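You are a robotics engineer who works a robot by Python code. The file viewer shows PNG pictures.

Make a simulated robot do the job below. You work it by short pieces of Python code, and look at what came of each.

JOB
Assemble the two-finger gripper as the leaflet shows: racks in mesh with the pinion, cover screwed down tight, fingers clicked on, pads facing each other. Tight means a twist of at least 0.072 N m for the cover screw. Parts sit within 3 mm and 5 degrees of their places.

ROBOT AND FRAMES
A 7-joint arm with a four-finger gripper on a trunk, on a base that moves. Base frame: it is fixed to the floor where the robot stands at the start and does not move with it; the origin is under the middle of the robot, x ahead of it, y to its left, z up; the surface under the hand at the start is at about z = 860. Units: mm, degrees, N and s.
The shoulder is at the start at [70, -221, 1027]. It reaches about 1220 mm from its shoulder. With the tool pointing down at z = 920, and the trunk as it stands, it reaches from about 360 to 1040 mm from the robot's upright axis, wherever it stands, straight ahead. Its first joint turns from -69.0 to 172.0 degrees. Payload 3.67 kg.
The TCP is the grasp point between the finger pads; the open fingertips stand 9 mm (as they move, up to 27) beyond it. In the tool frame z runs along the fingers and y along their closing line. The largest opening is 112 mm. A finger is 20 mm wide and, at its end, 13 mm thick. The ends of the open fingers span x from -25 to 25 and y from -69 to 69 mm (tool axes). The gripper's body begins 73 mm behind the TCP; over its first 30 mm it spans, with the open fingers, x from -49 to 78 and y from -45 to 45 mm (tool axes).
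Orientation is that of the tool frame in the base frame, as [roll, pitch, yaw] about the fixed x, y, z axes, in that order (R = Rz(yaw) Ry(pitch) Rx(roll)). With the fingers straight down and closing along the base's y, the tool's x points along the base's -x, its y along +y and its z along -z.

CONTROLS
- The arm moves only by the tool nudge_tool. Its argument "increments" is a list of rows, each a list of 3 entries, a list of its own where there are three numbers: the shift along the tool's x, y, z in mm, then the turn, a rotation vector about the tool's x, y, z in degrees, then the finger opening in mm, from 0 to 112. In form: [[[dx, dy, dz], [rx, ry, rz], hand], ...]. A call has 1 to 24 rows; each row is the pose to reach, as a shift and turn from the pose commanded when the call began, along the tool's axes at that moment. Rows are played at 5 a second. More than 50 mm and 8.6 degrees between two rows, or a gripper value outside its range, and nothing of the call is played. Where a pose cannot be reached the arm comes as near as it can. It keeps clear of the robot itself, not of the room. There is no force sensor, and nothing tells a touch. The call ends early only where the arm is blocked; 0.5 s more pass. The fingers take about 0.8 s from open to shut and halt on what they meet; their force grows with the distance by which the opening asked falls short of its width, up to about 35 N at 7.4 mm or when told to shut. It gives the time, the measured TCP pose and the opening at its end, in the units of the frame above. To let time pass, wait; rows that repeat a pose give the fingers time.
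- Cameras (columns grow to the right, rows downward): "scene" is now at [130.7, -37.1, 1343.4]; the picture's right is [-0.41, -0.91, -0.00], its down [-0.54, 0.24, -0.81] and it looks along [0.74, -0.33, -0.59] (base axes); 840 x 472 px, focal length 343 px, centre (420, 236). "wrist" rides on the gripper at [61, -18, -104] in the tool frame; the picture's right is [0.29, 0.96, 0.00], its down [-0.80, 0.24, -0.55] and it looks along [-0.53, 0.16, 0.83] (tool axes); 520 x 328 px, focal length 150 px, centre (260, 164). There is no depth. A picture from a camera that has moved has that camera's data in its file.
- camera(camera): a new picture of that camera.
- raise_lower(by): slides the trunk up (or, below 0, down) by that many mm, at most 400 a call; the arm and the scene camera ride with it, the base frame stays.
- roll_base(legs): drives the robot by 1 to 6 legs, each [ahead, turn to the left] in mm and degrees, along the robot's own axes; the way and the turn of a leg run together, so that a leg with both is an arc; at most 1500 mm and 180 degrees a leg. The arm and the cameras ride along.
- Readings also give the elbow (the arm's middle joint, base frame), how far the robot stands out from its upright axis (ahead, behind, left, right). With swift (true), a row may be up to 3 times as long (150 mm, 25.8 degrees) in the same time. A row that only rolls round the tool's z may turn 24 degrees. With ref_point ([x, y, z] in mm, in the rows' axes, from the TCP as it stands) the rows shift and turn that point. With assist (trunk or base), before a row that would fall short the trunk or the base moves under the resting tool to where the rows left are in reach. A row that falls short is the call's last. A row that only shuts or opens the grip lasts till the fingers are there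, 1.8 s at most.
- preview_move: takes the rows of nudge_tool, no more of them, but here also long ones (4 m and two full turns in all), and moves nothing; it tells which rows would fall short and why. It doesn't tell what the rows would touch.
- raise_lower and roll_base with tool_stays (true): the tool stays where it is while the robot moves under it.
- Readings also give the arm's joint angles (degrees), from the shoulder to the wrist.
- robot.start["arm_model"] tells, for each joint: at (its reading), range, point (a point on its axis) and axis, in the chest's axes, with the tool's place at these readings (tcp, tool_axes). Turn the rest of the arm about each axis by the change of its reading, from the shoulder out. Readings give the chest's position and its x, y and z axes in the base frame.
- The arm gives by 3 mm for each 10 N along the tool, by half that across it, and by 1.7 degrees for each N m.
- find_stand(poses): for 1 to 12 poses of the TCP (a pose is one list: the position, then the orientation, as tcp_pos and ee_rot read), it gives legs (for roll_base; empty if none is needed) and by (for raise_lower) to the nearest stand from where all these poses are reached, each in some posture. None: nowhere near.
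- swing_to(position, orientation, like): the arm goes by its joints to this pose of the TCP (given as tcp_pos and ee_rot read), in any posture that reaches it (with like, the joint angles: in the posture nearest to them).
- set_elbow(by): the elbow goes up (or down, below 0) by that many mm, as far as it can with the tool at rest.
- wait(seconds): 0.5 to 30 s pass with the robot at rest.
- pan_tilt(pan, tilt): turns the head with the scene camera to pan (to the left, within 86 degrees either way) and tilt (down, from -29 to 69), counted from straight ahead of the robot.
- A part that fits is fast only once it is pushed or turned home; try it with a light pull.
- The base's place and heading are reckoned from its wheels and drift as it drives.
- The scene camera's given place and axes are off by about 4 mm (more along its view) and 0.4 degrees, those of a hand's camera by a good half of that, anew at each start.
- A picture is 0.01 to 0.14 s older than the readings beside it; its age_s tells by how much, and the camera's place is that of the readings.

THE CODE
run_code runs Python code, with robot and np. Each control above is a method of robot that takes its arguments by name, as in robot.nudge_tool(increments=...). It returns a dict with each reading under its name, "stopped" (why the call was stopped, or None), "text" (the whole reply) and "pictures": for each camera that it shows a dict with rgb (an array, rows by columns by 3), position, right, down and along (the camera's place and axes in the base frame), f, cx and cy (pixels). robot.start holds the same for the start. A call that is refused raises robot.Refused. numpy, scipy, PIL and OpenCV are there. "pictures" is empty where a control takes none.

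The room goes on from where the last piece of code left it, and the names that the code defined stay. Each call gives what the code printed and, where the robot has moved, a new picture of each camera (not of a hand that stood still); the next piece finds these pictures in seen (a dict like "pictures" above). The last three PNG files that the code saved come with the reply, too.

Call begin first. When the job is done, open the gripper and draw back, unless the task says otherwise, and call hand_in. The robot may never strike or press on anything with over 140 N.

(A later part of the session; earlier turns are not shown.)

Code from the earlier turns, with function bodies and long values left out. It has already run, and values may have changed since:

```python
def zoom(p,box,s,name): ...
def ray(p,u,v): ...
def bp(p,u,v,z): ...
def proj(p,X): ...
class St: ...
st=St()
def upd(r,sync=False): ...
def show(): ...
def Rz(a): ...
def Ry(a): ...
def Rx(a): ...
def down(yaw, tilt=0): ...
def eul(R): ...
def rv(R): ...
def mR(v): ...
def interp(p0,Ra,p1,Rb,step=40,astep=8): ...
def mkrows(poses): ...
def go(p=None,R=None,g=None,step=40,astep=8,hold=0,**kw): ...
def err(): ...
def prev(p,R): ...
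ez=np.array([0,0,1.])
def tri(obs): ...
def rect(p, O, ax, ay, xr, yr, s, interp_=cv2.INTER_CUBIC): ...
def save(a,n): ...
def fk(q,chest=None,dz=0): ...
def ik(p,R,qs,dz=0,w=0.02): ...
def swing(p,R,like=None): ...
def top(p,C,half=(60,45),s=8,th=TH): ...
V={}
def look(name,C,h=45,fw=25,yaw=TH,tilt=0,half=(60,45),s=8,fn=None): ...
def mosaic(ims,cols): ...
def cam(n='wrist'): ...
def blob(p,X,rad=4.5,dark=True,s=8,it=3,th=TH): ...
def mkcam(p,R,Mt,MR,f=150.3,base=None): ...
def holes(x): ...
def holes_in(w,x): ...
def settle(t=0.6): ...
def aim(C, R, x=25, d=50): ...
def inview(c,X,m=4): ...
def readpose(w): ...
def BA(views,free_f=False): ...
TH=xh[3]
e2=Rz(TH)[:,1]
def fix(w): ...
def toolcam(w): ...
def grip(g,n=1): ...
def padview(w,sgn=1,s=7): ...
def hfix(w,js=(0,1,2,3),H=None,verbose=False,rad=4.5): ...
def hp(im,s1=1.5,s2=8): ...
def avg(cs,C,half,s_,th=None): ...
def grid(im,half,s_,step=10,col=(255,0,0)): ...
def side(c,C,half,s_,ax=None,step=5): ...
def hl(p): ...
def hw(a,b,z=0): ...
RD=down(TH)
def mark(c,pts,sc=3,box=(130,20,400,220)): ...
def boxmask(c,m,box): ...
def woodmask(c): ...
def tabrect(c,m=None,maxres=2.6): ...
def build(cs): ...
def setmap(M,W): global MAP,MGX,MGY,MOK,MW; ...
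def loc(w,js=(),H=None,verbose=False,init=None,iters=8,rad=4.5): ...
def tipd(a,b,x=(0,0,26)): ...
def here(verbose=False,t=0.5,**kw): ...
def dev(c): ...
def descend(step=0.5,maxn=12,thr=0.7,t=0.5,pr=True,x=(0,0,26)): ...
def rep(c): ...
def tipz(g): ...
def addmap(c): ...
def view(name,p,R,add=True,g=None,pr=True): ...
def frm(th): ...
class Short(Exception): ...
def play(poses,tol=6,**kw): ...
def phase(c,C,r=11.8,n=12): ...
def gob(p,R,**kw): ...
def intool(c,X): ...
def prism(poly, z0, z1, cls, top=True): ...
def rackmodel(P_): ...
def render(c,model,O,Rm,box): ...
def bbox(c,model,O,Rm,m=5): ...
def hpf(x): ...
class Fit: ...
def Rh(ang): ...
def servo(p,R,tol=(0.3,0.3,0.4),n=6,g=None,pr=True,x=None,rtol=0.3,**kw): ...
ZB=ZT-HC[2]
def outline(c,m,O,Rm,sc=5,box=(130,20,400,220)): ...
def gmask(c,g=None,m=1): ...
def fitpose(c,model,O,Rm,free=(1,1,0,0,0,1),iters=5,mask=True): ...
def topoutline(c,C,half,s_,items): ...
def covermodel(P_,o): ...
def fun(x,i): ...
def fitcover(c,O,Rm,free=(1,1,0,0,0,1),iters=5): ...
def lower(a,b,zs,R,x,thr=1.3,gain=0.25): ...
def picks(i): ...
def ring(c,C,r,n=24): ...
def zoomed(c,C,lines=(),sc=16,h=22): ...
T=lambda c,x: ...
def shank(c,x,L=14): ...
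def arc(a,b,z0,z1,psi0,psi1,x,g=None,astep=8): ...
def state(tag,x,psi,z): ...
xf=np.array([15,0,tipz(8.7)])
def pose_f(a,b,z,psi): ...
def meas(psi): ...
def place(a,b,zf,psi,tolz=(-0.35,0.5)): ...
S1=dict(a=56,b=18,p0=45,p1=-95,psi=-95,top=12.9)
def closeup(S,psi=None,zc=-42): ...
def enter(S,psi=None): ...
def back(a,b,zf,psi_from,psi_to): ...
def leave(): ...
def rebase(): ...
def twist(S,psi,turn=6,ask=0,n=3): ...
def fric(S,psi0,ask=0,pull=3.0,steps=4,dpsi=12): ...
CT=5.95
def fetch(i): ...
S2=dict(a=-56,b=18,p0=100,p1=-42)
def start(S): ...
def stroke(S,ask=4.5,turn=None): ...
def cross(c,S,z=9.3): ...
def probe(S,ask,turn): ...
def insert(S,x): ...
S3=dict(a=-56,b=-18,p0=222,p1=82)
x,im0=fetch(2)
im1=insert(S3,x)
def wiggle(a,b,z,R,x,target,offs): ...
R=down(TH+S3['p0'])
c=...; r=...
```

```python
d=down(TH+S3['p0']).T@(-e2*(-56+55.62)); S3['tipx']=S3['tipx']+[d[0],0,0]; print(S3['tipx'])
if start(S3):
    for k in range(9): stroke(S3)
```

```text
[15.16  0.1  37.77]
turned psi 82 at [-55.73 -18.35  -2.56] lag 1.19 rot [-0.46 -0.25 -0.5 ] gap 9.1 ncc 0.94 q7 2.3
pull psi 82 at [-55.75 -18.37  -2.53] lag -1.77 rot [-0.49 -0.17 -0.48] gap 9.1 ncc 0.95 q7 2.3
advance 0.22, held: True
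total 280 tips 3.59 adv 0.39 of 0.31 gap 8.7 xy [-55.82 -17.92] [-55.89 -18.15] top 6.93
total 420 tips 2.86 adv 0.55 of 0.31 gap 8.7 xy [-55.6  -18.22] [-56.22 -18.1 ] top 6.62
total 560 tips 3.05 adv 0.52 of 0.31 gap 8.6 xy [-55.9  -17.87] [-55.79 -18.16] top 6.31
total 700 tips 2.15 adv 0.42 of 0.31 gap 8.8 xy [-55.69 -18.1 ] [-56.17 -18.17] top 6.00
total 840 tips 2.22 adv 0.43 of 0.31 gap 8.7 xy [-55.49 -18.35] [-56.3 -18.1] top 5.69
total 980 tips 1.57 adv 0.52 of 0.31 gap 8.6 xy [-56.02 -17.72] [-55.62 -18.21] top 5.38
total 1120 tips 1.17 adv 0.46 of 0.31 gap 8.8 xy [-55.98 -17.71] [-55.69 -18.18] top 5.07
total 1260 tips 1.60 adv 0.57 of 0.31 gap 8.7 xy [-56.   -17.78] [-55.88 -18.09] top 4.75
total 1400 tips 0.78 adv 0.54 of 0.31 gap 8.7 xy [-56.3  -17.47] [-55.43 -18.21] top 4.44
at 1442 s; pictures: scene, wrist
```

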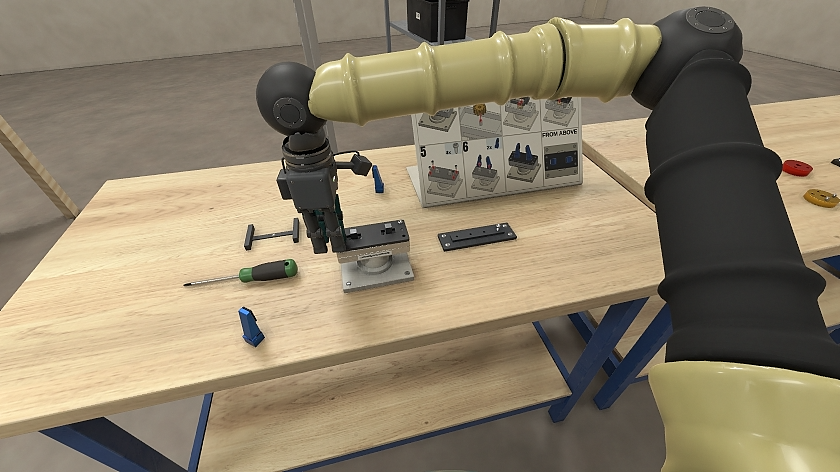

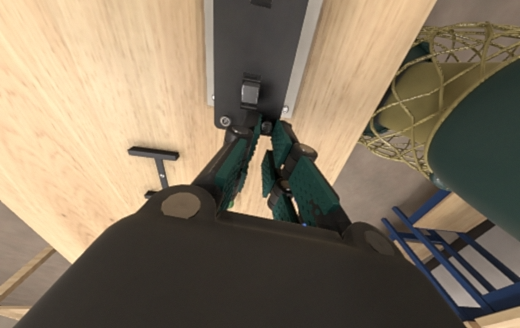

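```python
def seat(S,n=8):
    leave(); c=closeup(S); S['tops']=[c]; print(cross(c,S))
    for k in range(n):
        d=probe(S,7.2,80)
        if d<6: break
    S['top']=9.6; S['seat']=cross(S['tops'][-1],S)[1]
    S['past']=probe(S,0,80)+probe(S,0,80); print('past the light stall',S['past'])
    save(mosaic([top(c,hw(S['a'],S['b'],9.5),(7,7),14) for c in S['tops']],7),'a.png')
seat(S3)
```

```text
[  1.5 -25.6   0.2  -0.1]
total 1480 tips 1.04 adv 0.38 of 0.18 gap 8.9 xy [-55.85 -17.96] [-56.09 -18.44] top 4.27
   ask 7.2 turn 80 cross [ 1.8 11.3  0.   0.2] turned 53.4
total 1560 tips 1.12 adv 0.55 of 0.18 gap 9.2 xy [-56.08 -17.64] [-56.19 -18.5 ] top 4.15
   ask 7.2 turn 80 cross [  2.4 -24.6   0.1   0.1] turned 36.2
total 1640 tips 1.11 adv 0.44 of 0.18 gap 9.2 xy [-55.66 -18.14] [-56.5  -18.85] top 4.07
   ask 7.2 turn 80 cross [  1.5 -14.    0.2   0.1] turned 80.3
total 1720 tips 1.04 adv 0.13 of 0.18 gap 9.4 xy [-56.13 -17.55] [-56.24 -18.64] top 3.89
   ask 7.2 turn 80 cross [  1.2 -21.9   0.3   0. ] turned 7.9
total 1800 tips 1.10 adv 0.65 of 0.18 gap 8.7 xy [-55.97 -17.79] [-56.1  -18.41] top 3.87
   ask 7.2 turn 80 cross [  1.9 -27.4   0.2  -0. ] turned 5.6
total 1880 tips 0.90 adv 0.43 of 0.18 gap 8.7 xy [-55.96 -17.76] [-55.81 -18.22] top 3.65
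   ask 0 turn 80 cross [  1.6 -41.    0.1   0. ] turned 13.4
total 1960 tips 1.00 adv 0.61 of 0.18 gap 9.1 xy [-55.94 -17.83] [-55.98 -18.33] top 3.65
   ask 0 turn 80 cross [  1.  -37.2   0.3  -0.1] turned -3.8
past the light stall 9.600000000000001
at 1574 s; pictures: scene, wrist, a.png
```

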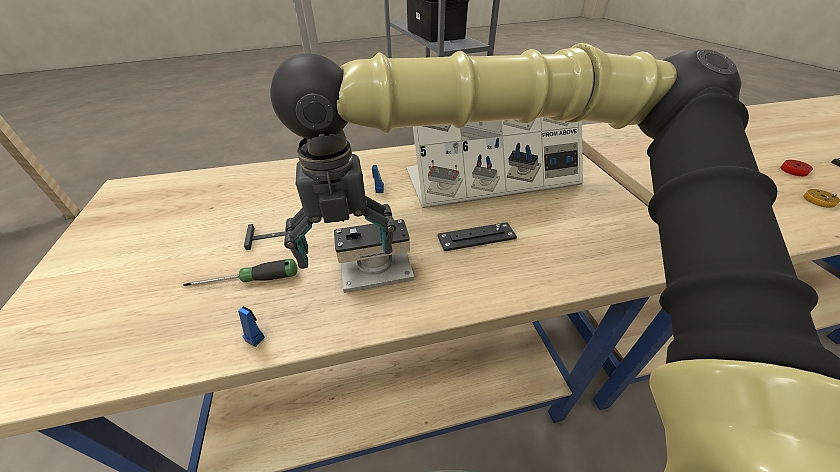

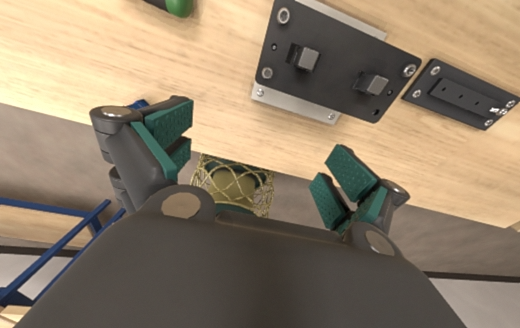

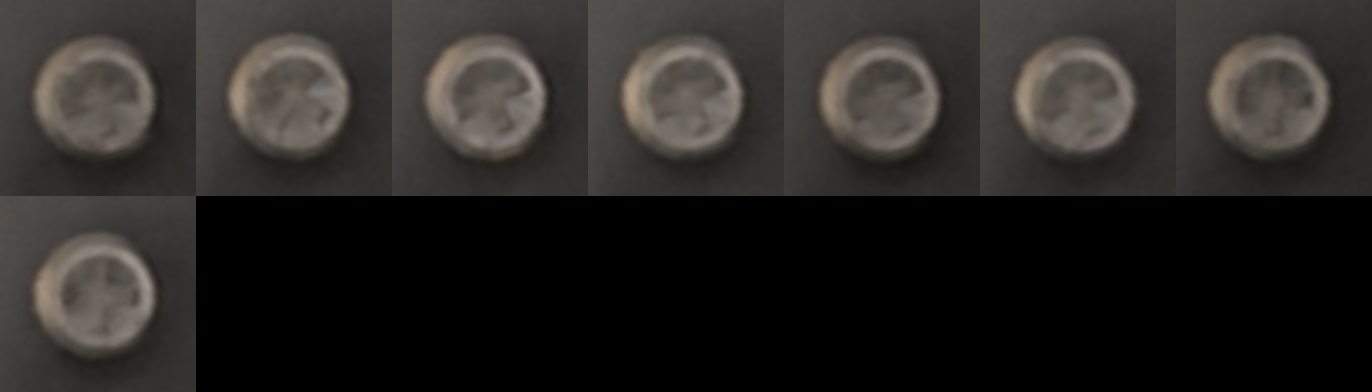

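```python
def closeup(S,psi=None,zc=-42,xy=None):
    psi=(0 if S['b']>0 else 180) if psi is None else psi
    xy=((54,-12) if S['b']>0 else S.get('xy',(63,-25))) if xy is None else xy
    R=down(TH+psi); C=hw(S['a'],S['b'],10); p=C-R@np.array([*xy,zc])
    gob(p+ez*85,R,g=112); gob(p+ez*25,R,step=20); gob(p,R,step=10); c=here()
    gob(p+ez*85,R,step=20)
    return c
cs=[closeup(S3,xy=xy) for xy in [(63,-25),(58,-18),(66,-15),(56,-28)]]
print([cross(c,S3) for c in cs])
save(mosaic([top(c,hw(-56,-18,9.5),(7,7),22) for c in cs],4),'a.png')
```

```text
[array([1.2, 8.2, 0.1, 0.2]), array([  0.6, -44.1,   0.3,   0. ]), array([  2. , -14.8,   0.2,   0.1]), array([ 3.4, -4.3, -0. , -0. ])]
at 1592 s; pictures: scene, wrist, a.png
```

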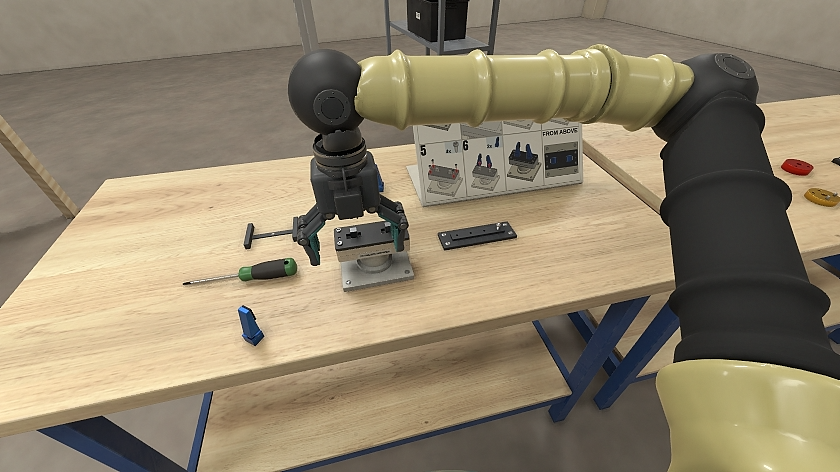

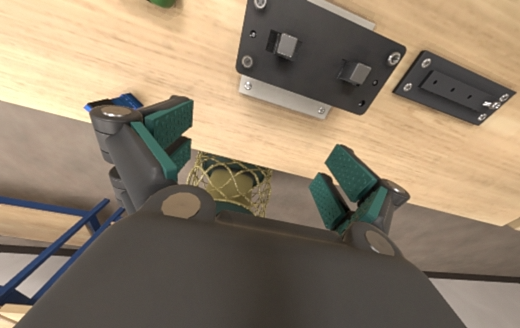

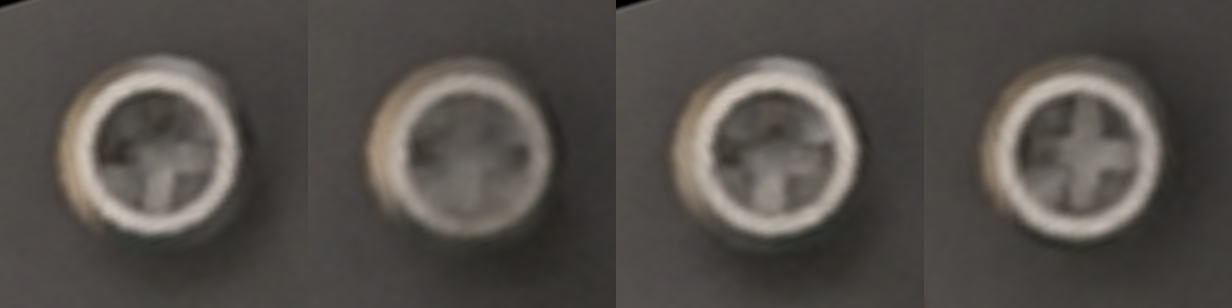

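```python
S3['xy']=(55,-29); S3['tops']=[cs[-1]]
S4=dict(a=56,b=-18,p0=232,p1=138,xy=(55,-29))
go(hw(0,-30,90),down(TH+90)); go(hw(100,0,80),RD); upd(robot.set_elbow(by=80)); x,im0=fetch(3); im1=insert(S4,x); save(np.hstack([im0,im1]),'a.png')
```

```text
servo 0 [ 0.05 -0.08 -0.51] [-0.09  0.35  0.21] ncc 0.97
 servo 1 [-0.94  0.88  0.77] [ 0.08 -0.06  0.21] ncc 0.96
 servo 2 [-0.19  0.2   0.26] [ 0.09 -0.03  0.2 ] ncc 0.96
 servo 0 [-0.83  0.23  0.57] [ 0.08 -0.05  0.21] ncc 0.97
 servo 1 [ 0.11 -0.67 -0.2 ] [ 0.08 -0.06  0.2 ] ncc 0.97
 servo 2 [ 0.61 -0.46  0.44] [ 0.08 -0.04  0.21] ncc 0.97
 servo 3 [ 0.22 -0.08  0.03] [ 0.09 -0.05  0.21] ncc 0.97
gap 8.8 head in tool [15.34 -0.25 21.81]
gap 8.8
t 1623.5 tcp [690.1, -284.3, 1013.6] rot [179.9, 0.0, 37.4] gap 8.8 q [116.6, 45.3, 84.7, 121.5, -67.0, -92.0, -155.5] elbow [436.7, -691.4, 1205.9] chest [159.1, -40.4, 1031.4]
 servo 0 [-0.37 -0.75 -0.43] [ 0.06 -0.01 -0.19] ncc 0.96
 servo 1 [-0.35 -0.72 -0.49] [ 0.06 -0.   -0.19] ncc 0.96
 servo 2 [0.29 0.42 0.28] [ 0.04  0.   -0.19] ncc 0.95
 servo 0 [0.19 1.56 0.41] [ 0.07  0.   -0.18] ncc 0.95
 servo 1 [0.47 0.3  0.07] [ 0.08 -0.01 -0.18] ncc 0.96
 servo 2 [0.47 0.31 0.06] [ 0.09 -0.   -0.19] ncc 0.96
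 servo 3 [-0.45 -0.28 -0.19] [ 0.06  0.   -0.19] ncc 0.96
 servo 4 [-0.37 -0.26 -0.2 ] [ 0.07 -0.   -0.19] ncc 0.96
 servo 5 [ 0.27  0.01 -0.07] [ 0.08 -0.01 -0.18] ncc 0.96
z 7.5 at [ 56.42 -18.92   7.74] lag 0.24 rot [-0.02  0.07 -0.19] gap 8.8 ncc 0.95
z 6.3 at [ 55.82 -18.53   6.48] lag 0.18 rot [-0.02  0.07 -0.19] gap 8.8 ncc 0.95
z 5.0 at [ 56.21 -18.4    5.23] lag 0.23 rot [-0.    0.07 -0.19] gap 8.8 ncc 0.96
z 3.5 at [ 55.34 -17.77   3.34] lag -0.16 rot [-0.01  0.08 -0.19] gap 8.8 ncc 0.96
z 2.0 at [ 55.84 -18.19   1.61] lag -0.39 rot [ 0.    0.06 -0.2 ] gap 8.8 ncc 0.96
z 0.5 at [ 55.96 -18.28   0.21] lag -0.29 rot [ 0.06  0.03 -0.23] gap 8.8 ncc 0.96
z -1.0 at [ 55.85 -18.17  -0.95] lag 0.05 rot [ 0.1  -0.03 -0.31] gap 8.8 ncc 0.95
z -2.0 at [ 56.18 -17.9   -2.52] lag -0.52 rot [-0.03 -0.03 -0.24] gap 8.8 ncc 0.96
z -3.0 at [ 56.22 -17.91  -2.53] lag 0.47 rot [ 0.08  0.02 -0.29] gap 8.8 ncc 0.96
z -3.8 at [ 56.19 -17.9   -2.53] lag 1.27 rot [ 0.15  0.01 -0.31] gap 8.8 ncc 0.96
z -4.6 at [ 56.13 -17.87  -2.52] lag 2.08 rot [ 0.21  0.05 -0.33] gap 8.8 ncc 0.96
at 1643 s; pictures: scene, wrist, a.png
```

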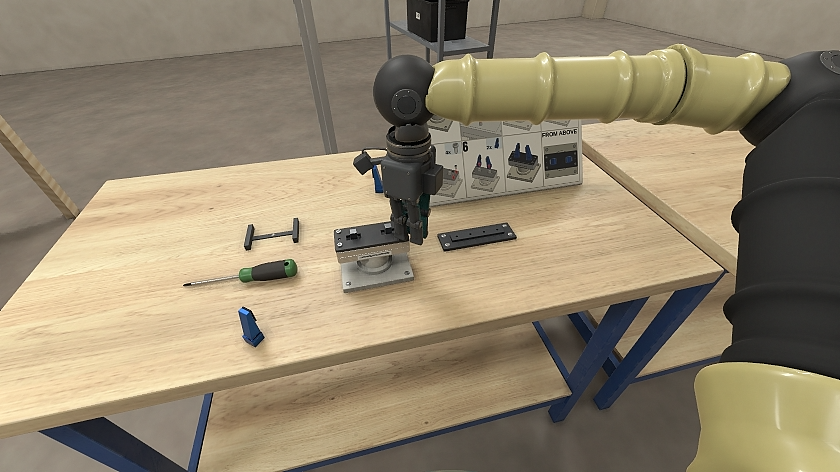

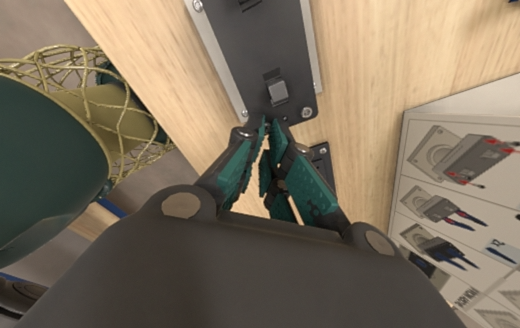

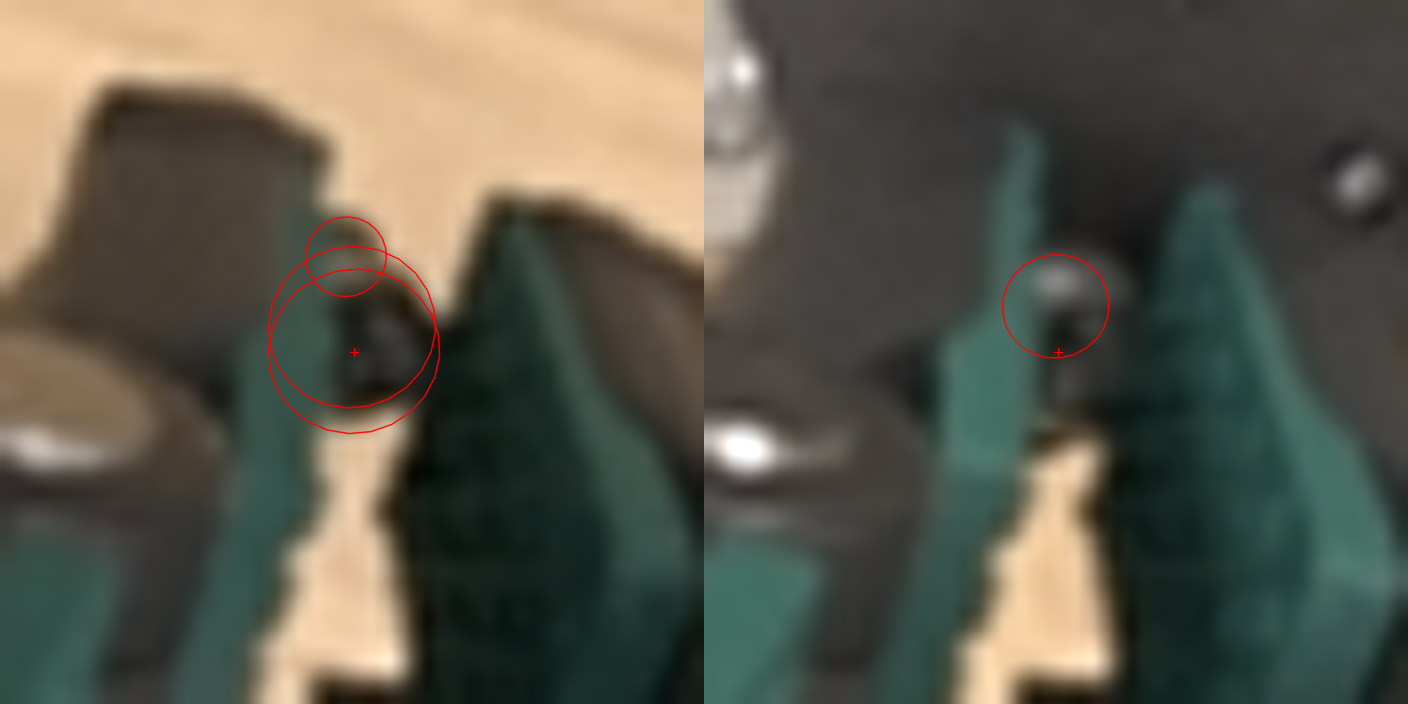

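```python
if start(S4):
    for k in range(8): stroke(S4)
```

```text
turned psi 138 at [ 56.23 -18.19  -2.62] lag 1.20 rot [ 0.31 -0.06  0.05] gap 8.8 ncc 0.96 q7 -61.3
pull psi 138 at [ 56.22 -18.29  -2.57] lag -1.75 rot [ 0.14 -0.05 -0.09] gap 8.8 ncc 0.96 q7 -61.3
advance 0.11, held: True
total 188 tips 3.20 adv 0.19 of 0.21 gap 8.7 xy [ 55.6  -17.55] [ 56.57 -17.79] top 6.97
total 282 tips 3.18 adv 0.23 of 0.21 gap 8.8 xy [ 56.3  -18.11] [ 56.12 -18.27] top 6.76
total 376 tips 2.92 adv 0.09 of 0.21 gap 8.7 xy [ 56.3  -18.13] [ 56.09 -18.23] top 6.55
total 470 tips 2.33 adv 0.10 of 0.21 gap 9.0 xy [ 55.73 -17.69] [ 56.48 -17.78] top 6.34
total 564 tips 2.38 adv 0.15 of 0.21 gap 8.8 xy [ 56.09 -17.92] [ 56.28 -18.02] top 6.13
total 658 tips 1.97 adv 0.24 of 0.21 gap 9.0 xy [ 56.4 -18.2] [ 56.12 -18.25] top 5.92
total 752 tips 2.03 adv 0.31 of 0.21 gap 8.7 xy [ 56.07 -17.91] [ 56.31 -18.07] top 5.71
total 846 tips 1.85 adv 0.28 of 0.21 gap 8.9 xy [ 56.34 -18.13] [ 56.06 -18.37] top 5.51
at 1746 s; pictures: scene, wrist
```

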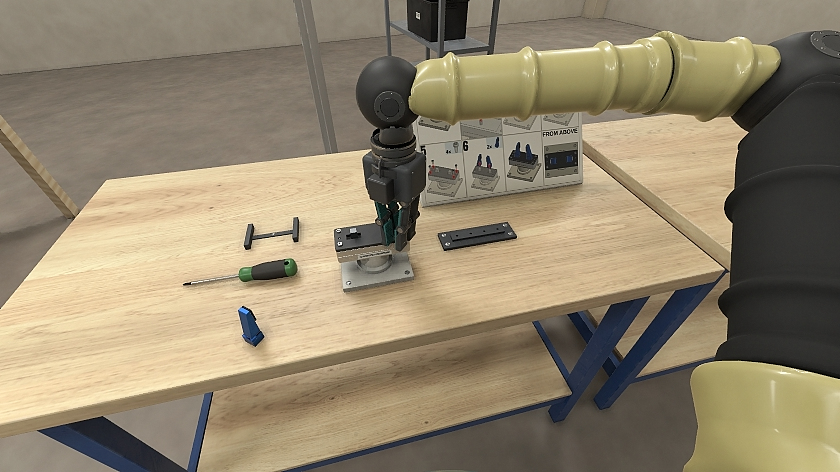

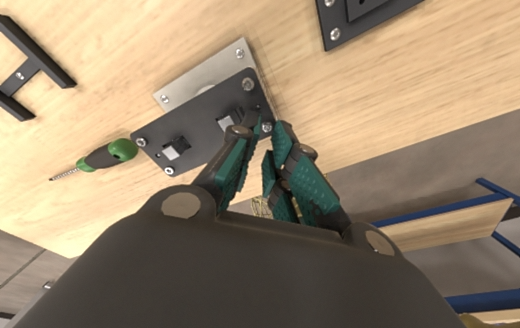

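```python
for k in range(5): stroke(S4)
seat(S4)
```

```text
total 940 tips 1.36 adv 0.10 of 0.21 gap 8.8 xy [ 56.29 -18.12] [ 56.08 -18.35] top 5.30
total 1034 tips 1.49 adv 0.17 of 0.21 gap 8.6 xy [ 56.31 -18.12] [ 56.16 -18.16] top 5.09
total 1128 tips 0.82 adv 0.06 of 0.21 gap 8.8 xy [ 55.8  -17.71] [ 56.44 -17.9 ] top 4.88
total 1222 tips 1.83 adv 0.31 of 0.21 gap 8.9 xy [ 55.54 -17.58] [ 56.58 -17.73] top 4.67
total 1316 tips 0.52 adv 0.11 of 0.21 gap 9.0 xy [ 55.92 -17.82] [ 56.33 -18.06] top 4.46
[ 5.9 22.4  0.  -0.1]
total 1396 tips 0.64 adv 0.18 of 0.18 gap 8.6 xy [ 56.01 -17.9 ] [ 56.25 -18.05] top 4.28
   ask 7.2 turn 80 cross [ 5.8 34.7  0.3 -0.1] turned 77.6
total 1476 tips 1.07 adv 0.77 of 0.18 gap 9.4 xy [ 55.88 -17.8 ] [ 56.05 -18.34] top 4.11
   ask 7.2 turn 80 cross [  6.2 -27.8   0.1  -0. ] turned 62.5
total 1556 tips 0.82 adv 0.49 of 0.18 gap 9.2 xy [ 55.25 -17.37] [ 56.35 -17.93] top 3.97
   ask 7.2 turn 80 cross [  7.3 -31.7   0.2  -0.1] turned 3.7
total 1636 tips 1.48 adv -1.13 of 0.18 gap 8.9 xy [ 55.89 -17.76] [ 56.12 -18.09] top 3.65
   ask 0 turn 80 cross [  7.8 -43.4   0.1  -0.1] turned 11.6
total 1716 tips 0.58 adv 0.19 of 0.18 gap 8.9 xy [ 55.6  -17.59] [ 57.03 -16.59] top 3.65
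   ask 0 turn 80 cross [ 4.8 11.5  0.  -0.1] turned 35.1
past the light stall 46.7
at 1902 s; pictures: scene, wrist, a.png
```

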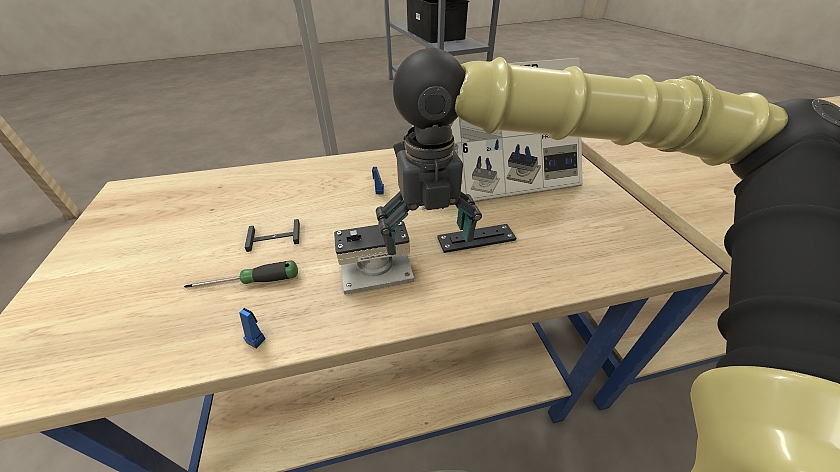

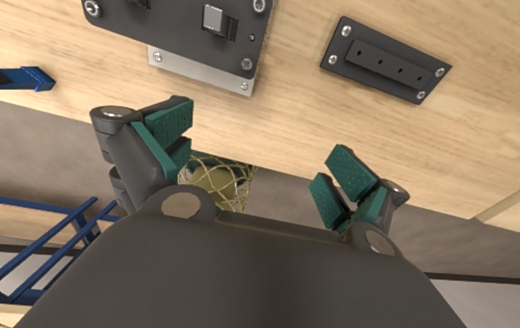

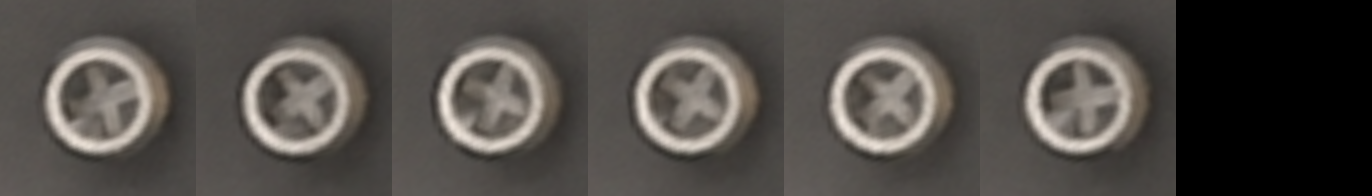

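```python
enter(S4,180); place(56,-18,CT+0.7,180,tolz=(-0.25,0.3))
grip(0); c,q0,r0=meas(180); cp0=st.cp.copy(); R0_=c['tR']; print('gap',st.gap,q0)
for d in (2,4,5,6,7,8):
    play([(cp0+ez*d,st.cR,st.g)],tol=12); c,q,r=meas(180); tl=np.linalg.norm(rv(c['tR']@R0_.T))
    print(d,'slid',q-q0,'pull by give %.1f N, by tilt %.1f N'%((d-(q-q0)[2])/0.3,tl/1.7/0.015))
    if (q-q0)[2]>0.5: break
play([(cp0+ez*(q-q0)[2],st.cR,st.g)]); grip(14); leave()
```

```text
gap 8.9 [ 56.19 -17.9    7.46]
2 slid [0.64 0.36 1.7 ] pull by give 1.0 N, by tilt 3.4 N
at 1913 s; pictures: scene, wrist
```

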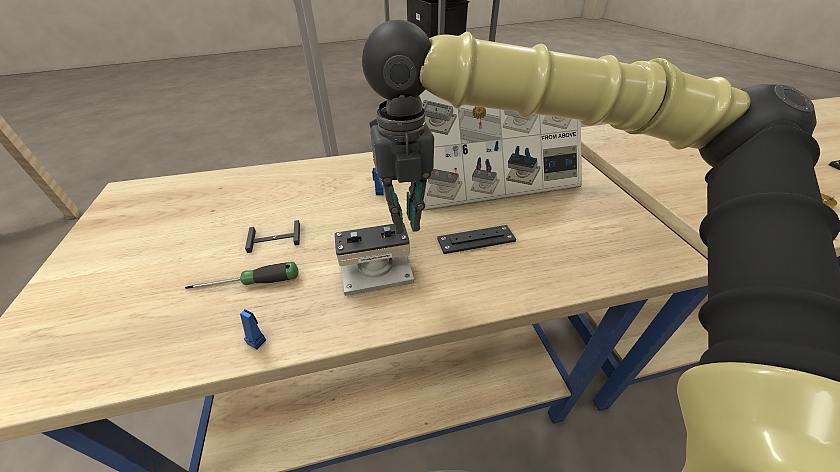

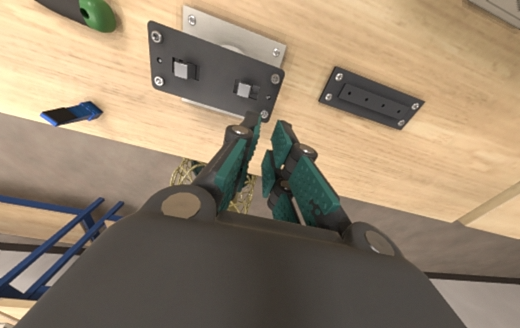

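```python
def seatgrip(S,psi,ask=0):
    a,b=S['a'],S['b']; place(a,b,CT+1.2,psi,tolz=(-0.6,0.6))
    for z in (CT-0.3,CT-1.0,CT-1.6):
        p,R=pose_f(a,b,z,psi); gob(p,R); c,q,r=meas(psi)
        if q[2]-z>0.8: break
    grip(ask); c,q,r=meas(psi); print('gap',st.gap,'tips',q-[0,0,CT],'cmd',z-CT); return c,q,z
enter(S4,180); c,q0,z=seatgrip(S4,180); cp0=st.cp+ez*(q0[2]-z); R0_=c['tR']
for d in (0,2,4,5,6,7,8):
    play([(cp0+ez*d,st.cR,st.g)],tol=12); c,q,r=meas(180)
    if d==0: R0_=c['tR']
    tl=np.linalg.norm(rv(c['tR']@R0_.T))
    print(d,'slid',q-q0,'pull by give %.1f N, by tilt %.1f N'%((d-(q-q0)[2])/0.3,tl/1.7/0.015))
    if (q-q0)[2]>0.5: break
play([(cp0+ez*(q-q0)[2],st.cR,st.g)]); grip(14); leave()
```

```text
gap 8.6 tips [ 56.24 -18.18  -0.12] cmd -1.0
0 slid [-0.05 -0.01 -0.01] pull by give 0.0 N, by tilt 0.0 N
2 slid [-0.04 -0.    0.13] pull by give 6.2 N, by tilt 7.0 N
4 slid [-0.02 -0.02  0.17] pull by give 12.8 N, by tilt 14.1 N
5 slid [-0.02  0.    0.22] pull by give 15.9 N, by tilt 19.2 N
6 slid [-0.01 -0.    0.28] pull by give 19.1 N, by tilt 21.3 N
7 slid [ 0.03 -0.03  0.36] pull by give 22.1 N, by tilt 25.7 N
8 slid [ 0.02 -0.03  0.46] pull by give 25.1 N, by tilt 29.1 N
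at 1930 s; pictures: scene, wrist
```

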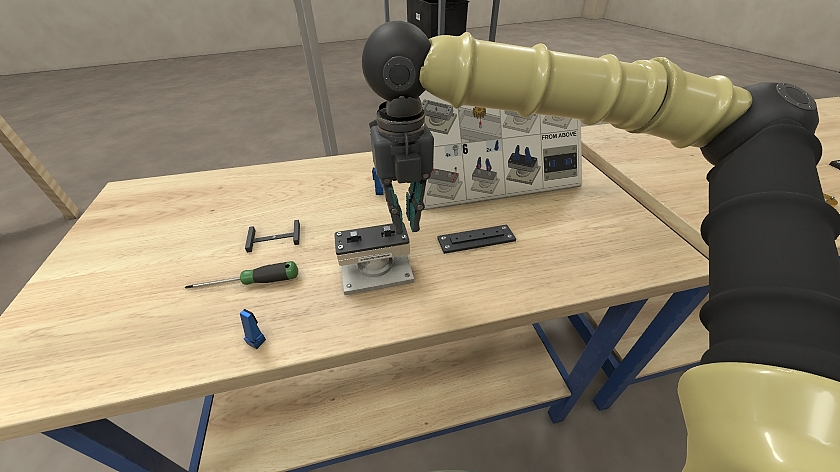

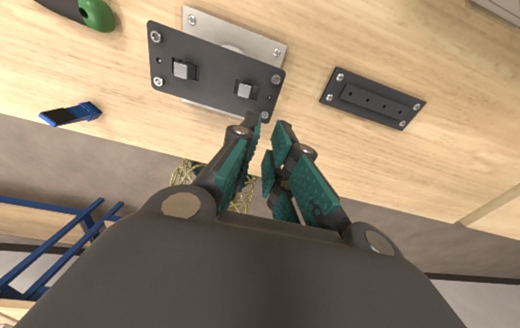

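```python
def deep(S,turn=45,psi=None,ask=0):
    a,b=S['a'],S['b']; psi=S['p0']-15 if psi is None else psi; a0=cross(S['tops'][-1],S)[1]
    enter(S,psi); c,q0,z=seatgrip(S,psi,ask); zc=q0[2]-0.5
    arc(a,b,zc,zc,psi,psi-turn,xf,astep=5); c=loc(cam()); r1=rv(c['tR']@down(TH+psi-turn).T)[2]; q1=hl(T(c,xf))
    grip(14); c,q2,r2=meas(psi-turn); leave(); rebase()
    c=closeup(S); S['tops'].append(c); r=cross(c,S); d=(a0-r[1]+15)%90-15
    print('   end',q1-[0,0,CT],'spring %.3f'%(r1-r2),'cross',r,'turned %.1f'%d); return d
c=closeup(S4); S4['tops'].append(c); print(cross(c,S4))
for k in range(2): d=deep(S4)
save(mosaic([top(c,hw(56,-18,9.5),(7,7),20) for c in S4['tops'][-4:]],4),'a.png')
```

```text
[3.4 8.4 0.3 0. ]
gap 8.9 tips [ 56.54 -18.49   0.17] cmd -1.0
   end [ 56.27 -18.01  -0.09] spring 0.266 cross [ 3.9 14.2  0.1 -0.1] turned -5.8
gap 9.0 tips [ 56.17 -18.     0.05] cmd -1.0
   end [ 56.22 -18.2    0.02] spring 0.233 cross [ 3.3 10.   0.2 -0. ] turned 4.2
at 1970 s; pictures: scene, wrist, a.png
```

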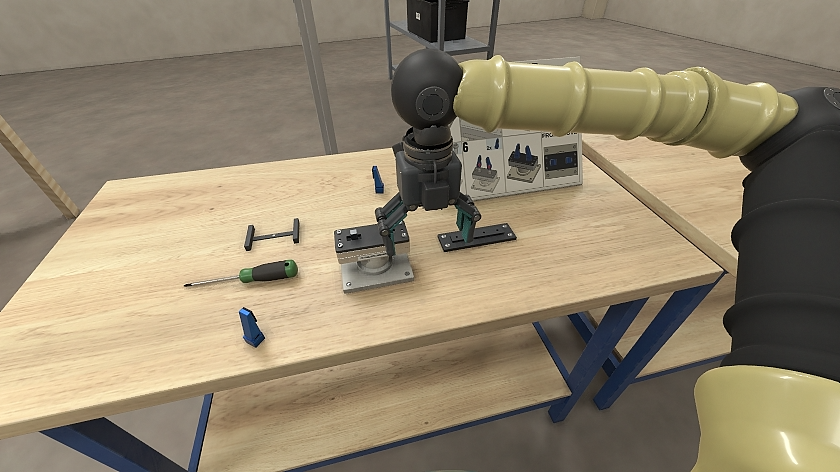

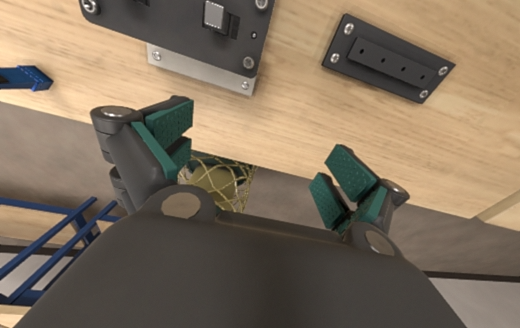

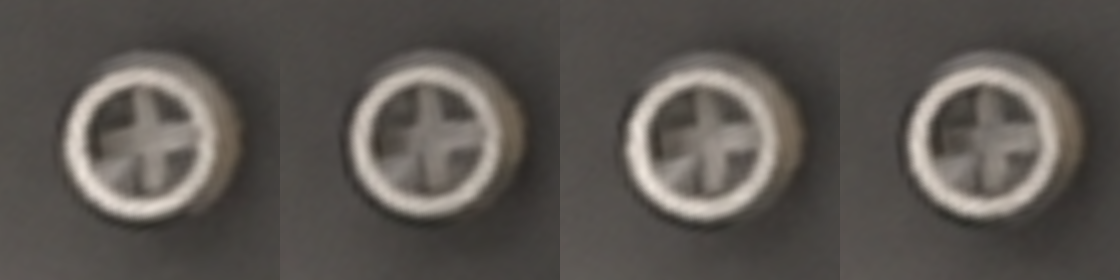

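```python
enter(S4,200); arc(56,-18,CT+14,CT+14,200,155,xf,astep=5); c=loc(cam()); r1=rv(c['tR']@down(TH+155).T)[2]; grip(18); c,q2,r2=meas(155); print('control in air: spring %.3f'%(r1-r2)); leave()
for S,name in ((S3,'LF'),(S2,'LB'),(S1,'RB')):
    print(name); go(hw(S['a'],0,90),down(TH+(180 if S['b']<0 else 0)))
    c=closeup(S); S['tops'].append(c); S['n0']=len(S['tops'])-1; print(cross(c,S))
    for k in range(4):
        d=deep(S)
        if d<5 and k>0: break
save(np.vstack([mosaic([top(c,hw(S['a'],S['b'],9.5),(7,7),18) for c in S['tops'][S['n0']:]],5) for S in (S3,S2,S1)]),'a.png')
```

```text
control in air: spring -0.011
LF
[ 3.1 -8.2 -0.   0. ]
gap 8.8 tips [-55.78 -18.04   0.49] cmd -0.2999999999999998
   end [-55.94 -18.18   0.23] spring 0.230 cross [ 4.  -6.1  0.  -0. ] turned -2.1
gap 8.6 tips [-55.98 -17.66   0.11] cmd -1.0
   end [-55.86 -17.93   0.1 ] spring -0.231 cross [ 3.3 -8.7 -0.1 -0. ] turned 2.6
LB
[  8.7 -37.8  -0.   -0.1]
gap 8.9 tips [-55.93  17.84   0.18] cmd -0.2999999999999998
   end [-55.73  17.59   0.09] spring 0.169 cross [  8.2 -38.2  -0.1  -0. ] turned 0.4
gap 8.9 tips [-56.39  17.88   0.43] cmd -0.2999999999999998
   end [-55.91  17.83   0.16] spring 0.102 cross [  8.2 -36.8   0.1   0. ] turned -1.4
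RB
[ 6.7  7.8 -0.2 -0.1]
gap 8.6 tips [55.78 18.24  0.25] cmd -1.0
   end [56.19 18.33  0.19] spring 0.199 cross [ 7.3  8.4 -0.1 -0.1] turned -0.6
gap 8.8 tips [55.61 18.67  0.13] cmd -1.0
   end [56.33 18.92 -0.09] spring 0.261 cross [ 8.2  5.1 -0.2 -0. ] turned 3.3
at 2117 s; pictures: scene, wrist, a.png
```

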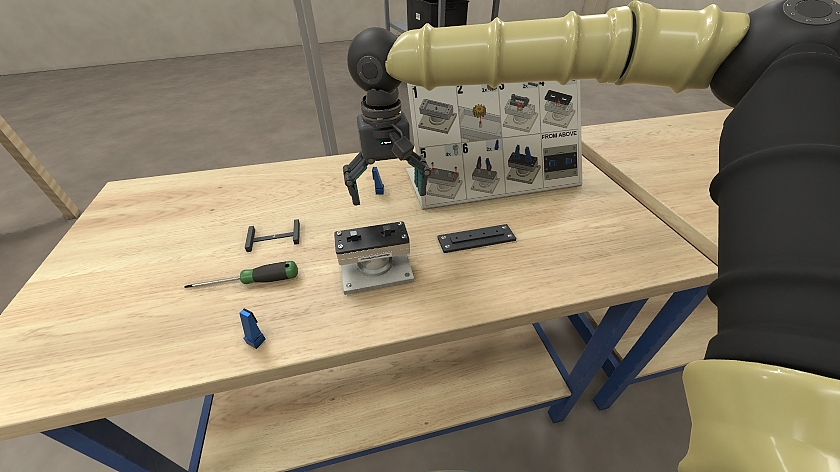

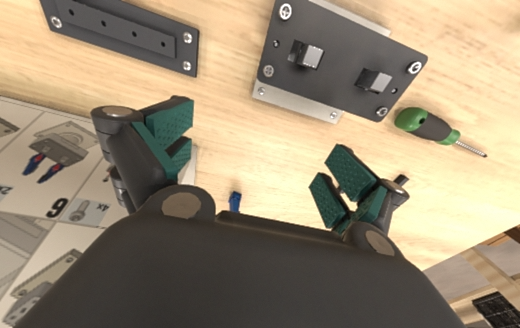

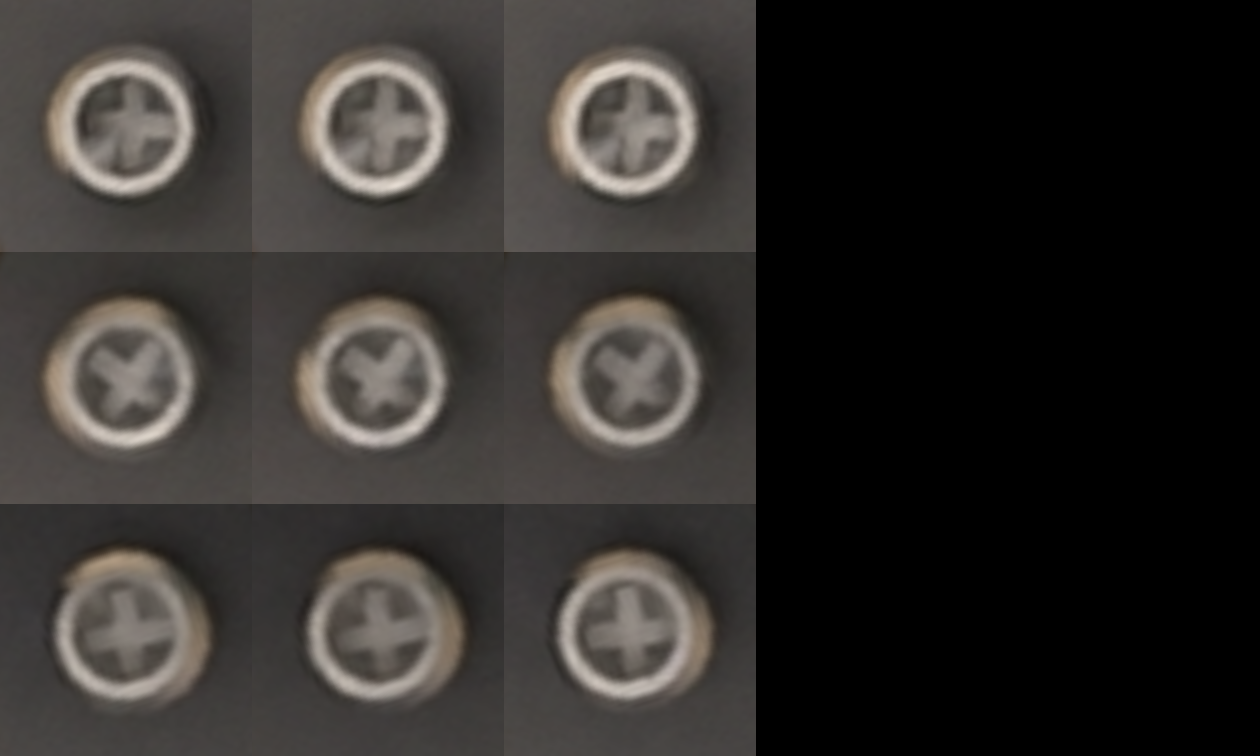

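```python
for S,name in ((S2,'LB'),(S3,'LF')):
    print(name); go(hw(S['a'],0,90),down(TH+(180 if S['b']<0 else 0)))
    d=deep(S,turn=70,psi=S['p0']-5); d=deep(S,turn=70,psi=S['p0']-60)
save(np.vstack([mosaic([top(c,hw(S['a'],S['b'],9.5),(7,7),18) for c in S['tops'][S['n0']:]],5) for S in (S2,S3)]),'a.png')
```

```text
LB
gap 9.2 tips [-56.14  17.78   0.12] cmd -1.0
   end [-56.03  18.05   0.1 ] spring 0.054 cross [  5.1 -40.3  -0.2   0. ] turned 3.5
gap 8.8 tips [-55.89  17.82   0.41] cmd -0.2999999999999998
   end [-55.85  18.33   0.09] spring 0.314 cross [  5.5 -43.4  -0.1  -0. ] turned 3.1
LF
gap 9.5 tips [-55.53 -18.31   0.37] cmd -0.2999999999999998
   end [-56.03 -18.46   0.16] spring 0.002 cross [ 1.7 -3.8 -0.2  0. ] turned -4.9
gap 8.6 tips [-55.89 -18.08   0.17] cmd -1.0
   end [-56.12 -18.14   0.06] spring 0.109 cross [  3.7 -18.3   0.   -0.1] turned 14.5
at 2205 s; pictures: scene, wrist, a.png
```

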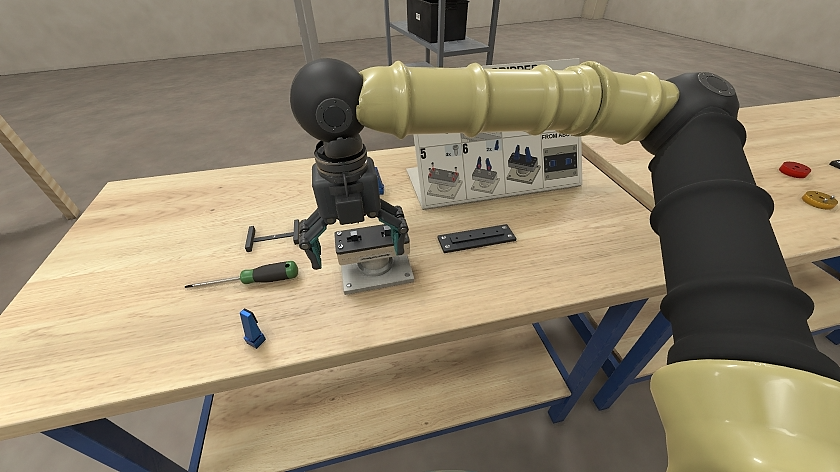

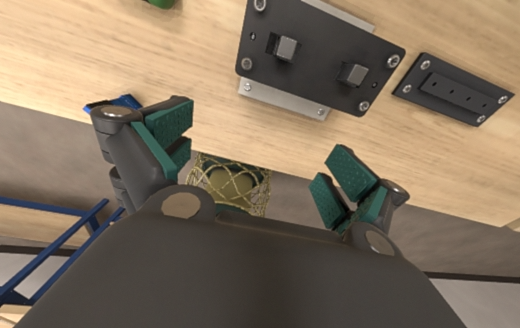

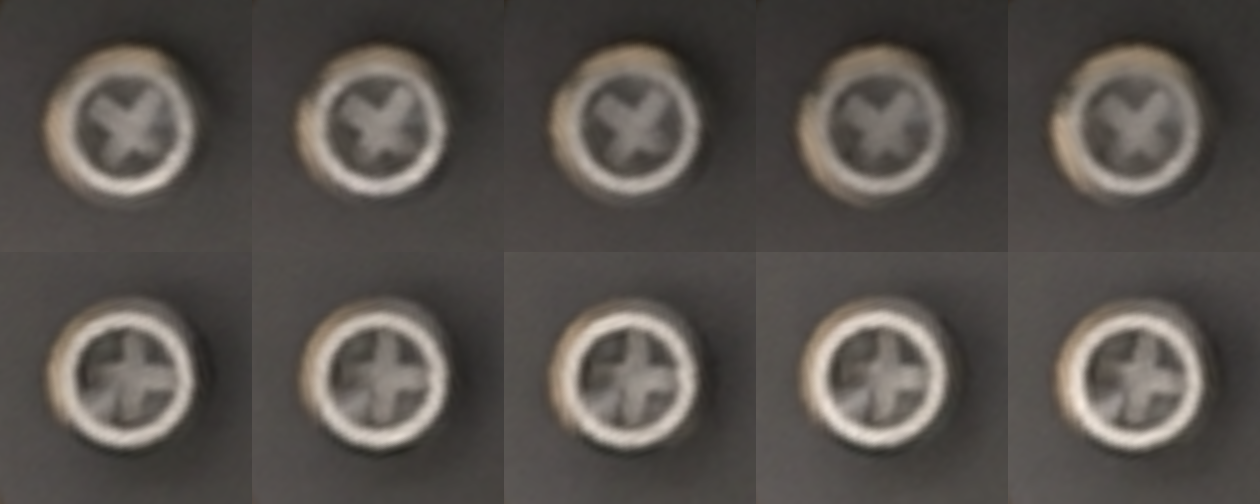

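```python
go(hw(-60,-30,110),down(TH+90)); upd(robot.set_elbow(by=80)); show()
print(hl([661,2,860]),hl([946,-331,860]))
FA=hw(-204,-126,-40); V['fA']=[]
go(hw(-190,-90,90),RD)
for yaw,tilt,roll,x,d in [(0,0,0,50,85),(0,-25,0,20,85),(60,25,0,20,85),(90,30,0,20,85),(135,25,0,20,85),(180,30,0,20,85),(0,10,20,20,90)]:
    R=down(TH+yaw,tilt)@Rx(roll)
    try: view('fA',aim(FA,R,x,d),R)
    except Short as e: print(e)
save(mosaic([zoomed(c,FA,sc=4,h=42) for c in V['fA']],4),'a.png')
save(mosaic([grid(top(c,hw(-204,-126,ZB+14),(30,30),5.5),(30,30),5.5) for c in V['fA']],4),'b.png')
```

```text
t 2209.3 tcp [718.1, -160.0, 1046.5] rot [180.0, 0.0, -104.5] gap 111.4 q [126.5, 29.6, 76.5, 114.8, -59.0, -82.6, -10.0] elbow [491.7, -584.9, 1312.5] chest [159.2, -41.3, 1038.3]
[-203.78 -126.24  -76.24] [ 47.83 232.66 -76.24]
fA dev [-0.06  0.76 -0.94] [ 0.13 -0.18  0.24] d [-0.19 -0.26  0.54] sd [0.15 0.2  0.14] ncc 0.91 [138.4, 7.6, 62.0, 112.3, -46.7, -60.9, 80.7]
fA dev [ 0.07  0.33 -0.26] [ 0.01  0.18 -0.23] d [ 0.09 -0.52 -0.3 ] sd [0.12 0.15 0.11] ncc 0.94 [125.4, 9.8, 65.0, 102.3, -31.7, -74.8, 70.6]
fA dev [-0.32  0.5   0.7 ] [-0.04 -0.15  0.07] d [ 0.41 -0.15 -0.19] sd [0.16 0.28 0.31] ncc 0.91 [134.7, 20.6, 69.9, 131.7, -78.0, -44.8, 48.5]
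fA dev [ 0.42  0.79 -0.27] [ 0.29  0.15 -0.1 ] d [ 0.69 -0.59 -0.36] sd [0.16 0.29 0.25] ncc 0.92 [122.3, 29.1, 76.0, 129.6, -69.7, -44.8, 6.3]
fA dev [0.11 1.03 0.74] [ 0.1  -0.01  0.17] d [-0.3   0.12 -0.  ] sd [0.19 0.17 0.13] ncc 0.96 [109.9, 23.8, 86.7, 116.2, -53.5, -68.6, -47.3]
fA dev [-0.18  1.5   0.04] [ 0.06 -0.05  0.06] d [-0.48 -0.12  0.1 ] sd [0.16 0.17 0.11] ncc 0.96 [101.7, 14.6, 92.3, 103.3, -47.9, -92.3, -89.0]
would fall short: row 12, 13, 14, 15, 16, 17, 18, 19, 20, 21, 22 (row 12: joint 6, 7 at its end (1 is at the shoulder); short by 1.0 mm and 4.0 degrees; another posture of the arm reaches the last pose; with assist the robot looks for a place from which the rows are in reach)
at 2224 s; pictures: scene, wrist, a.png, b.png
```

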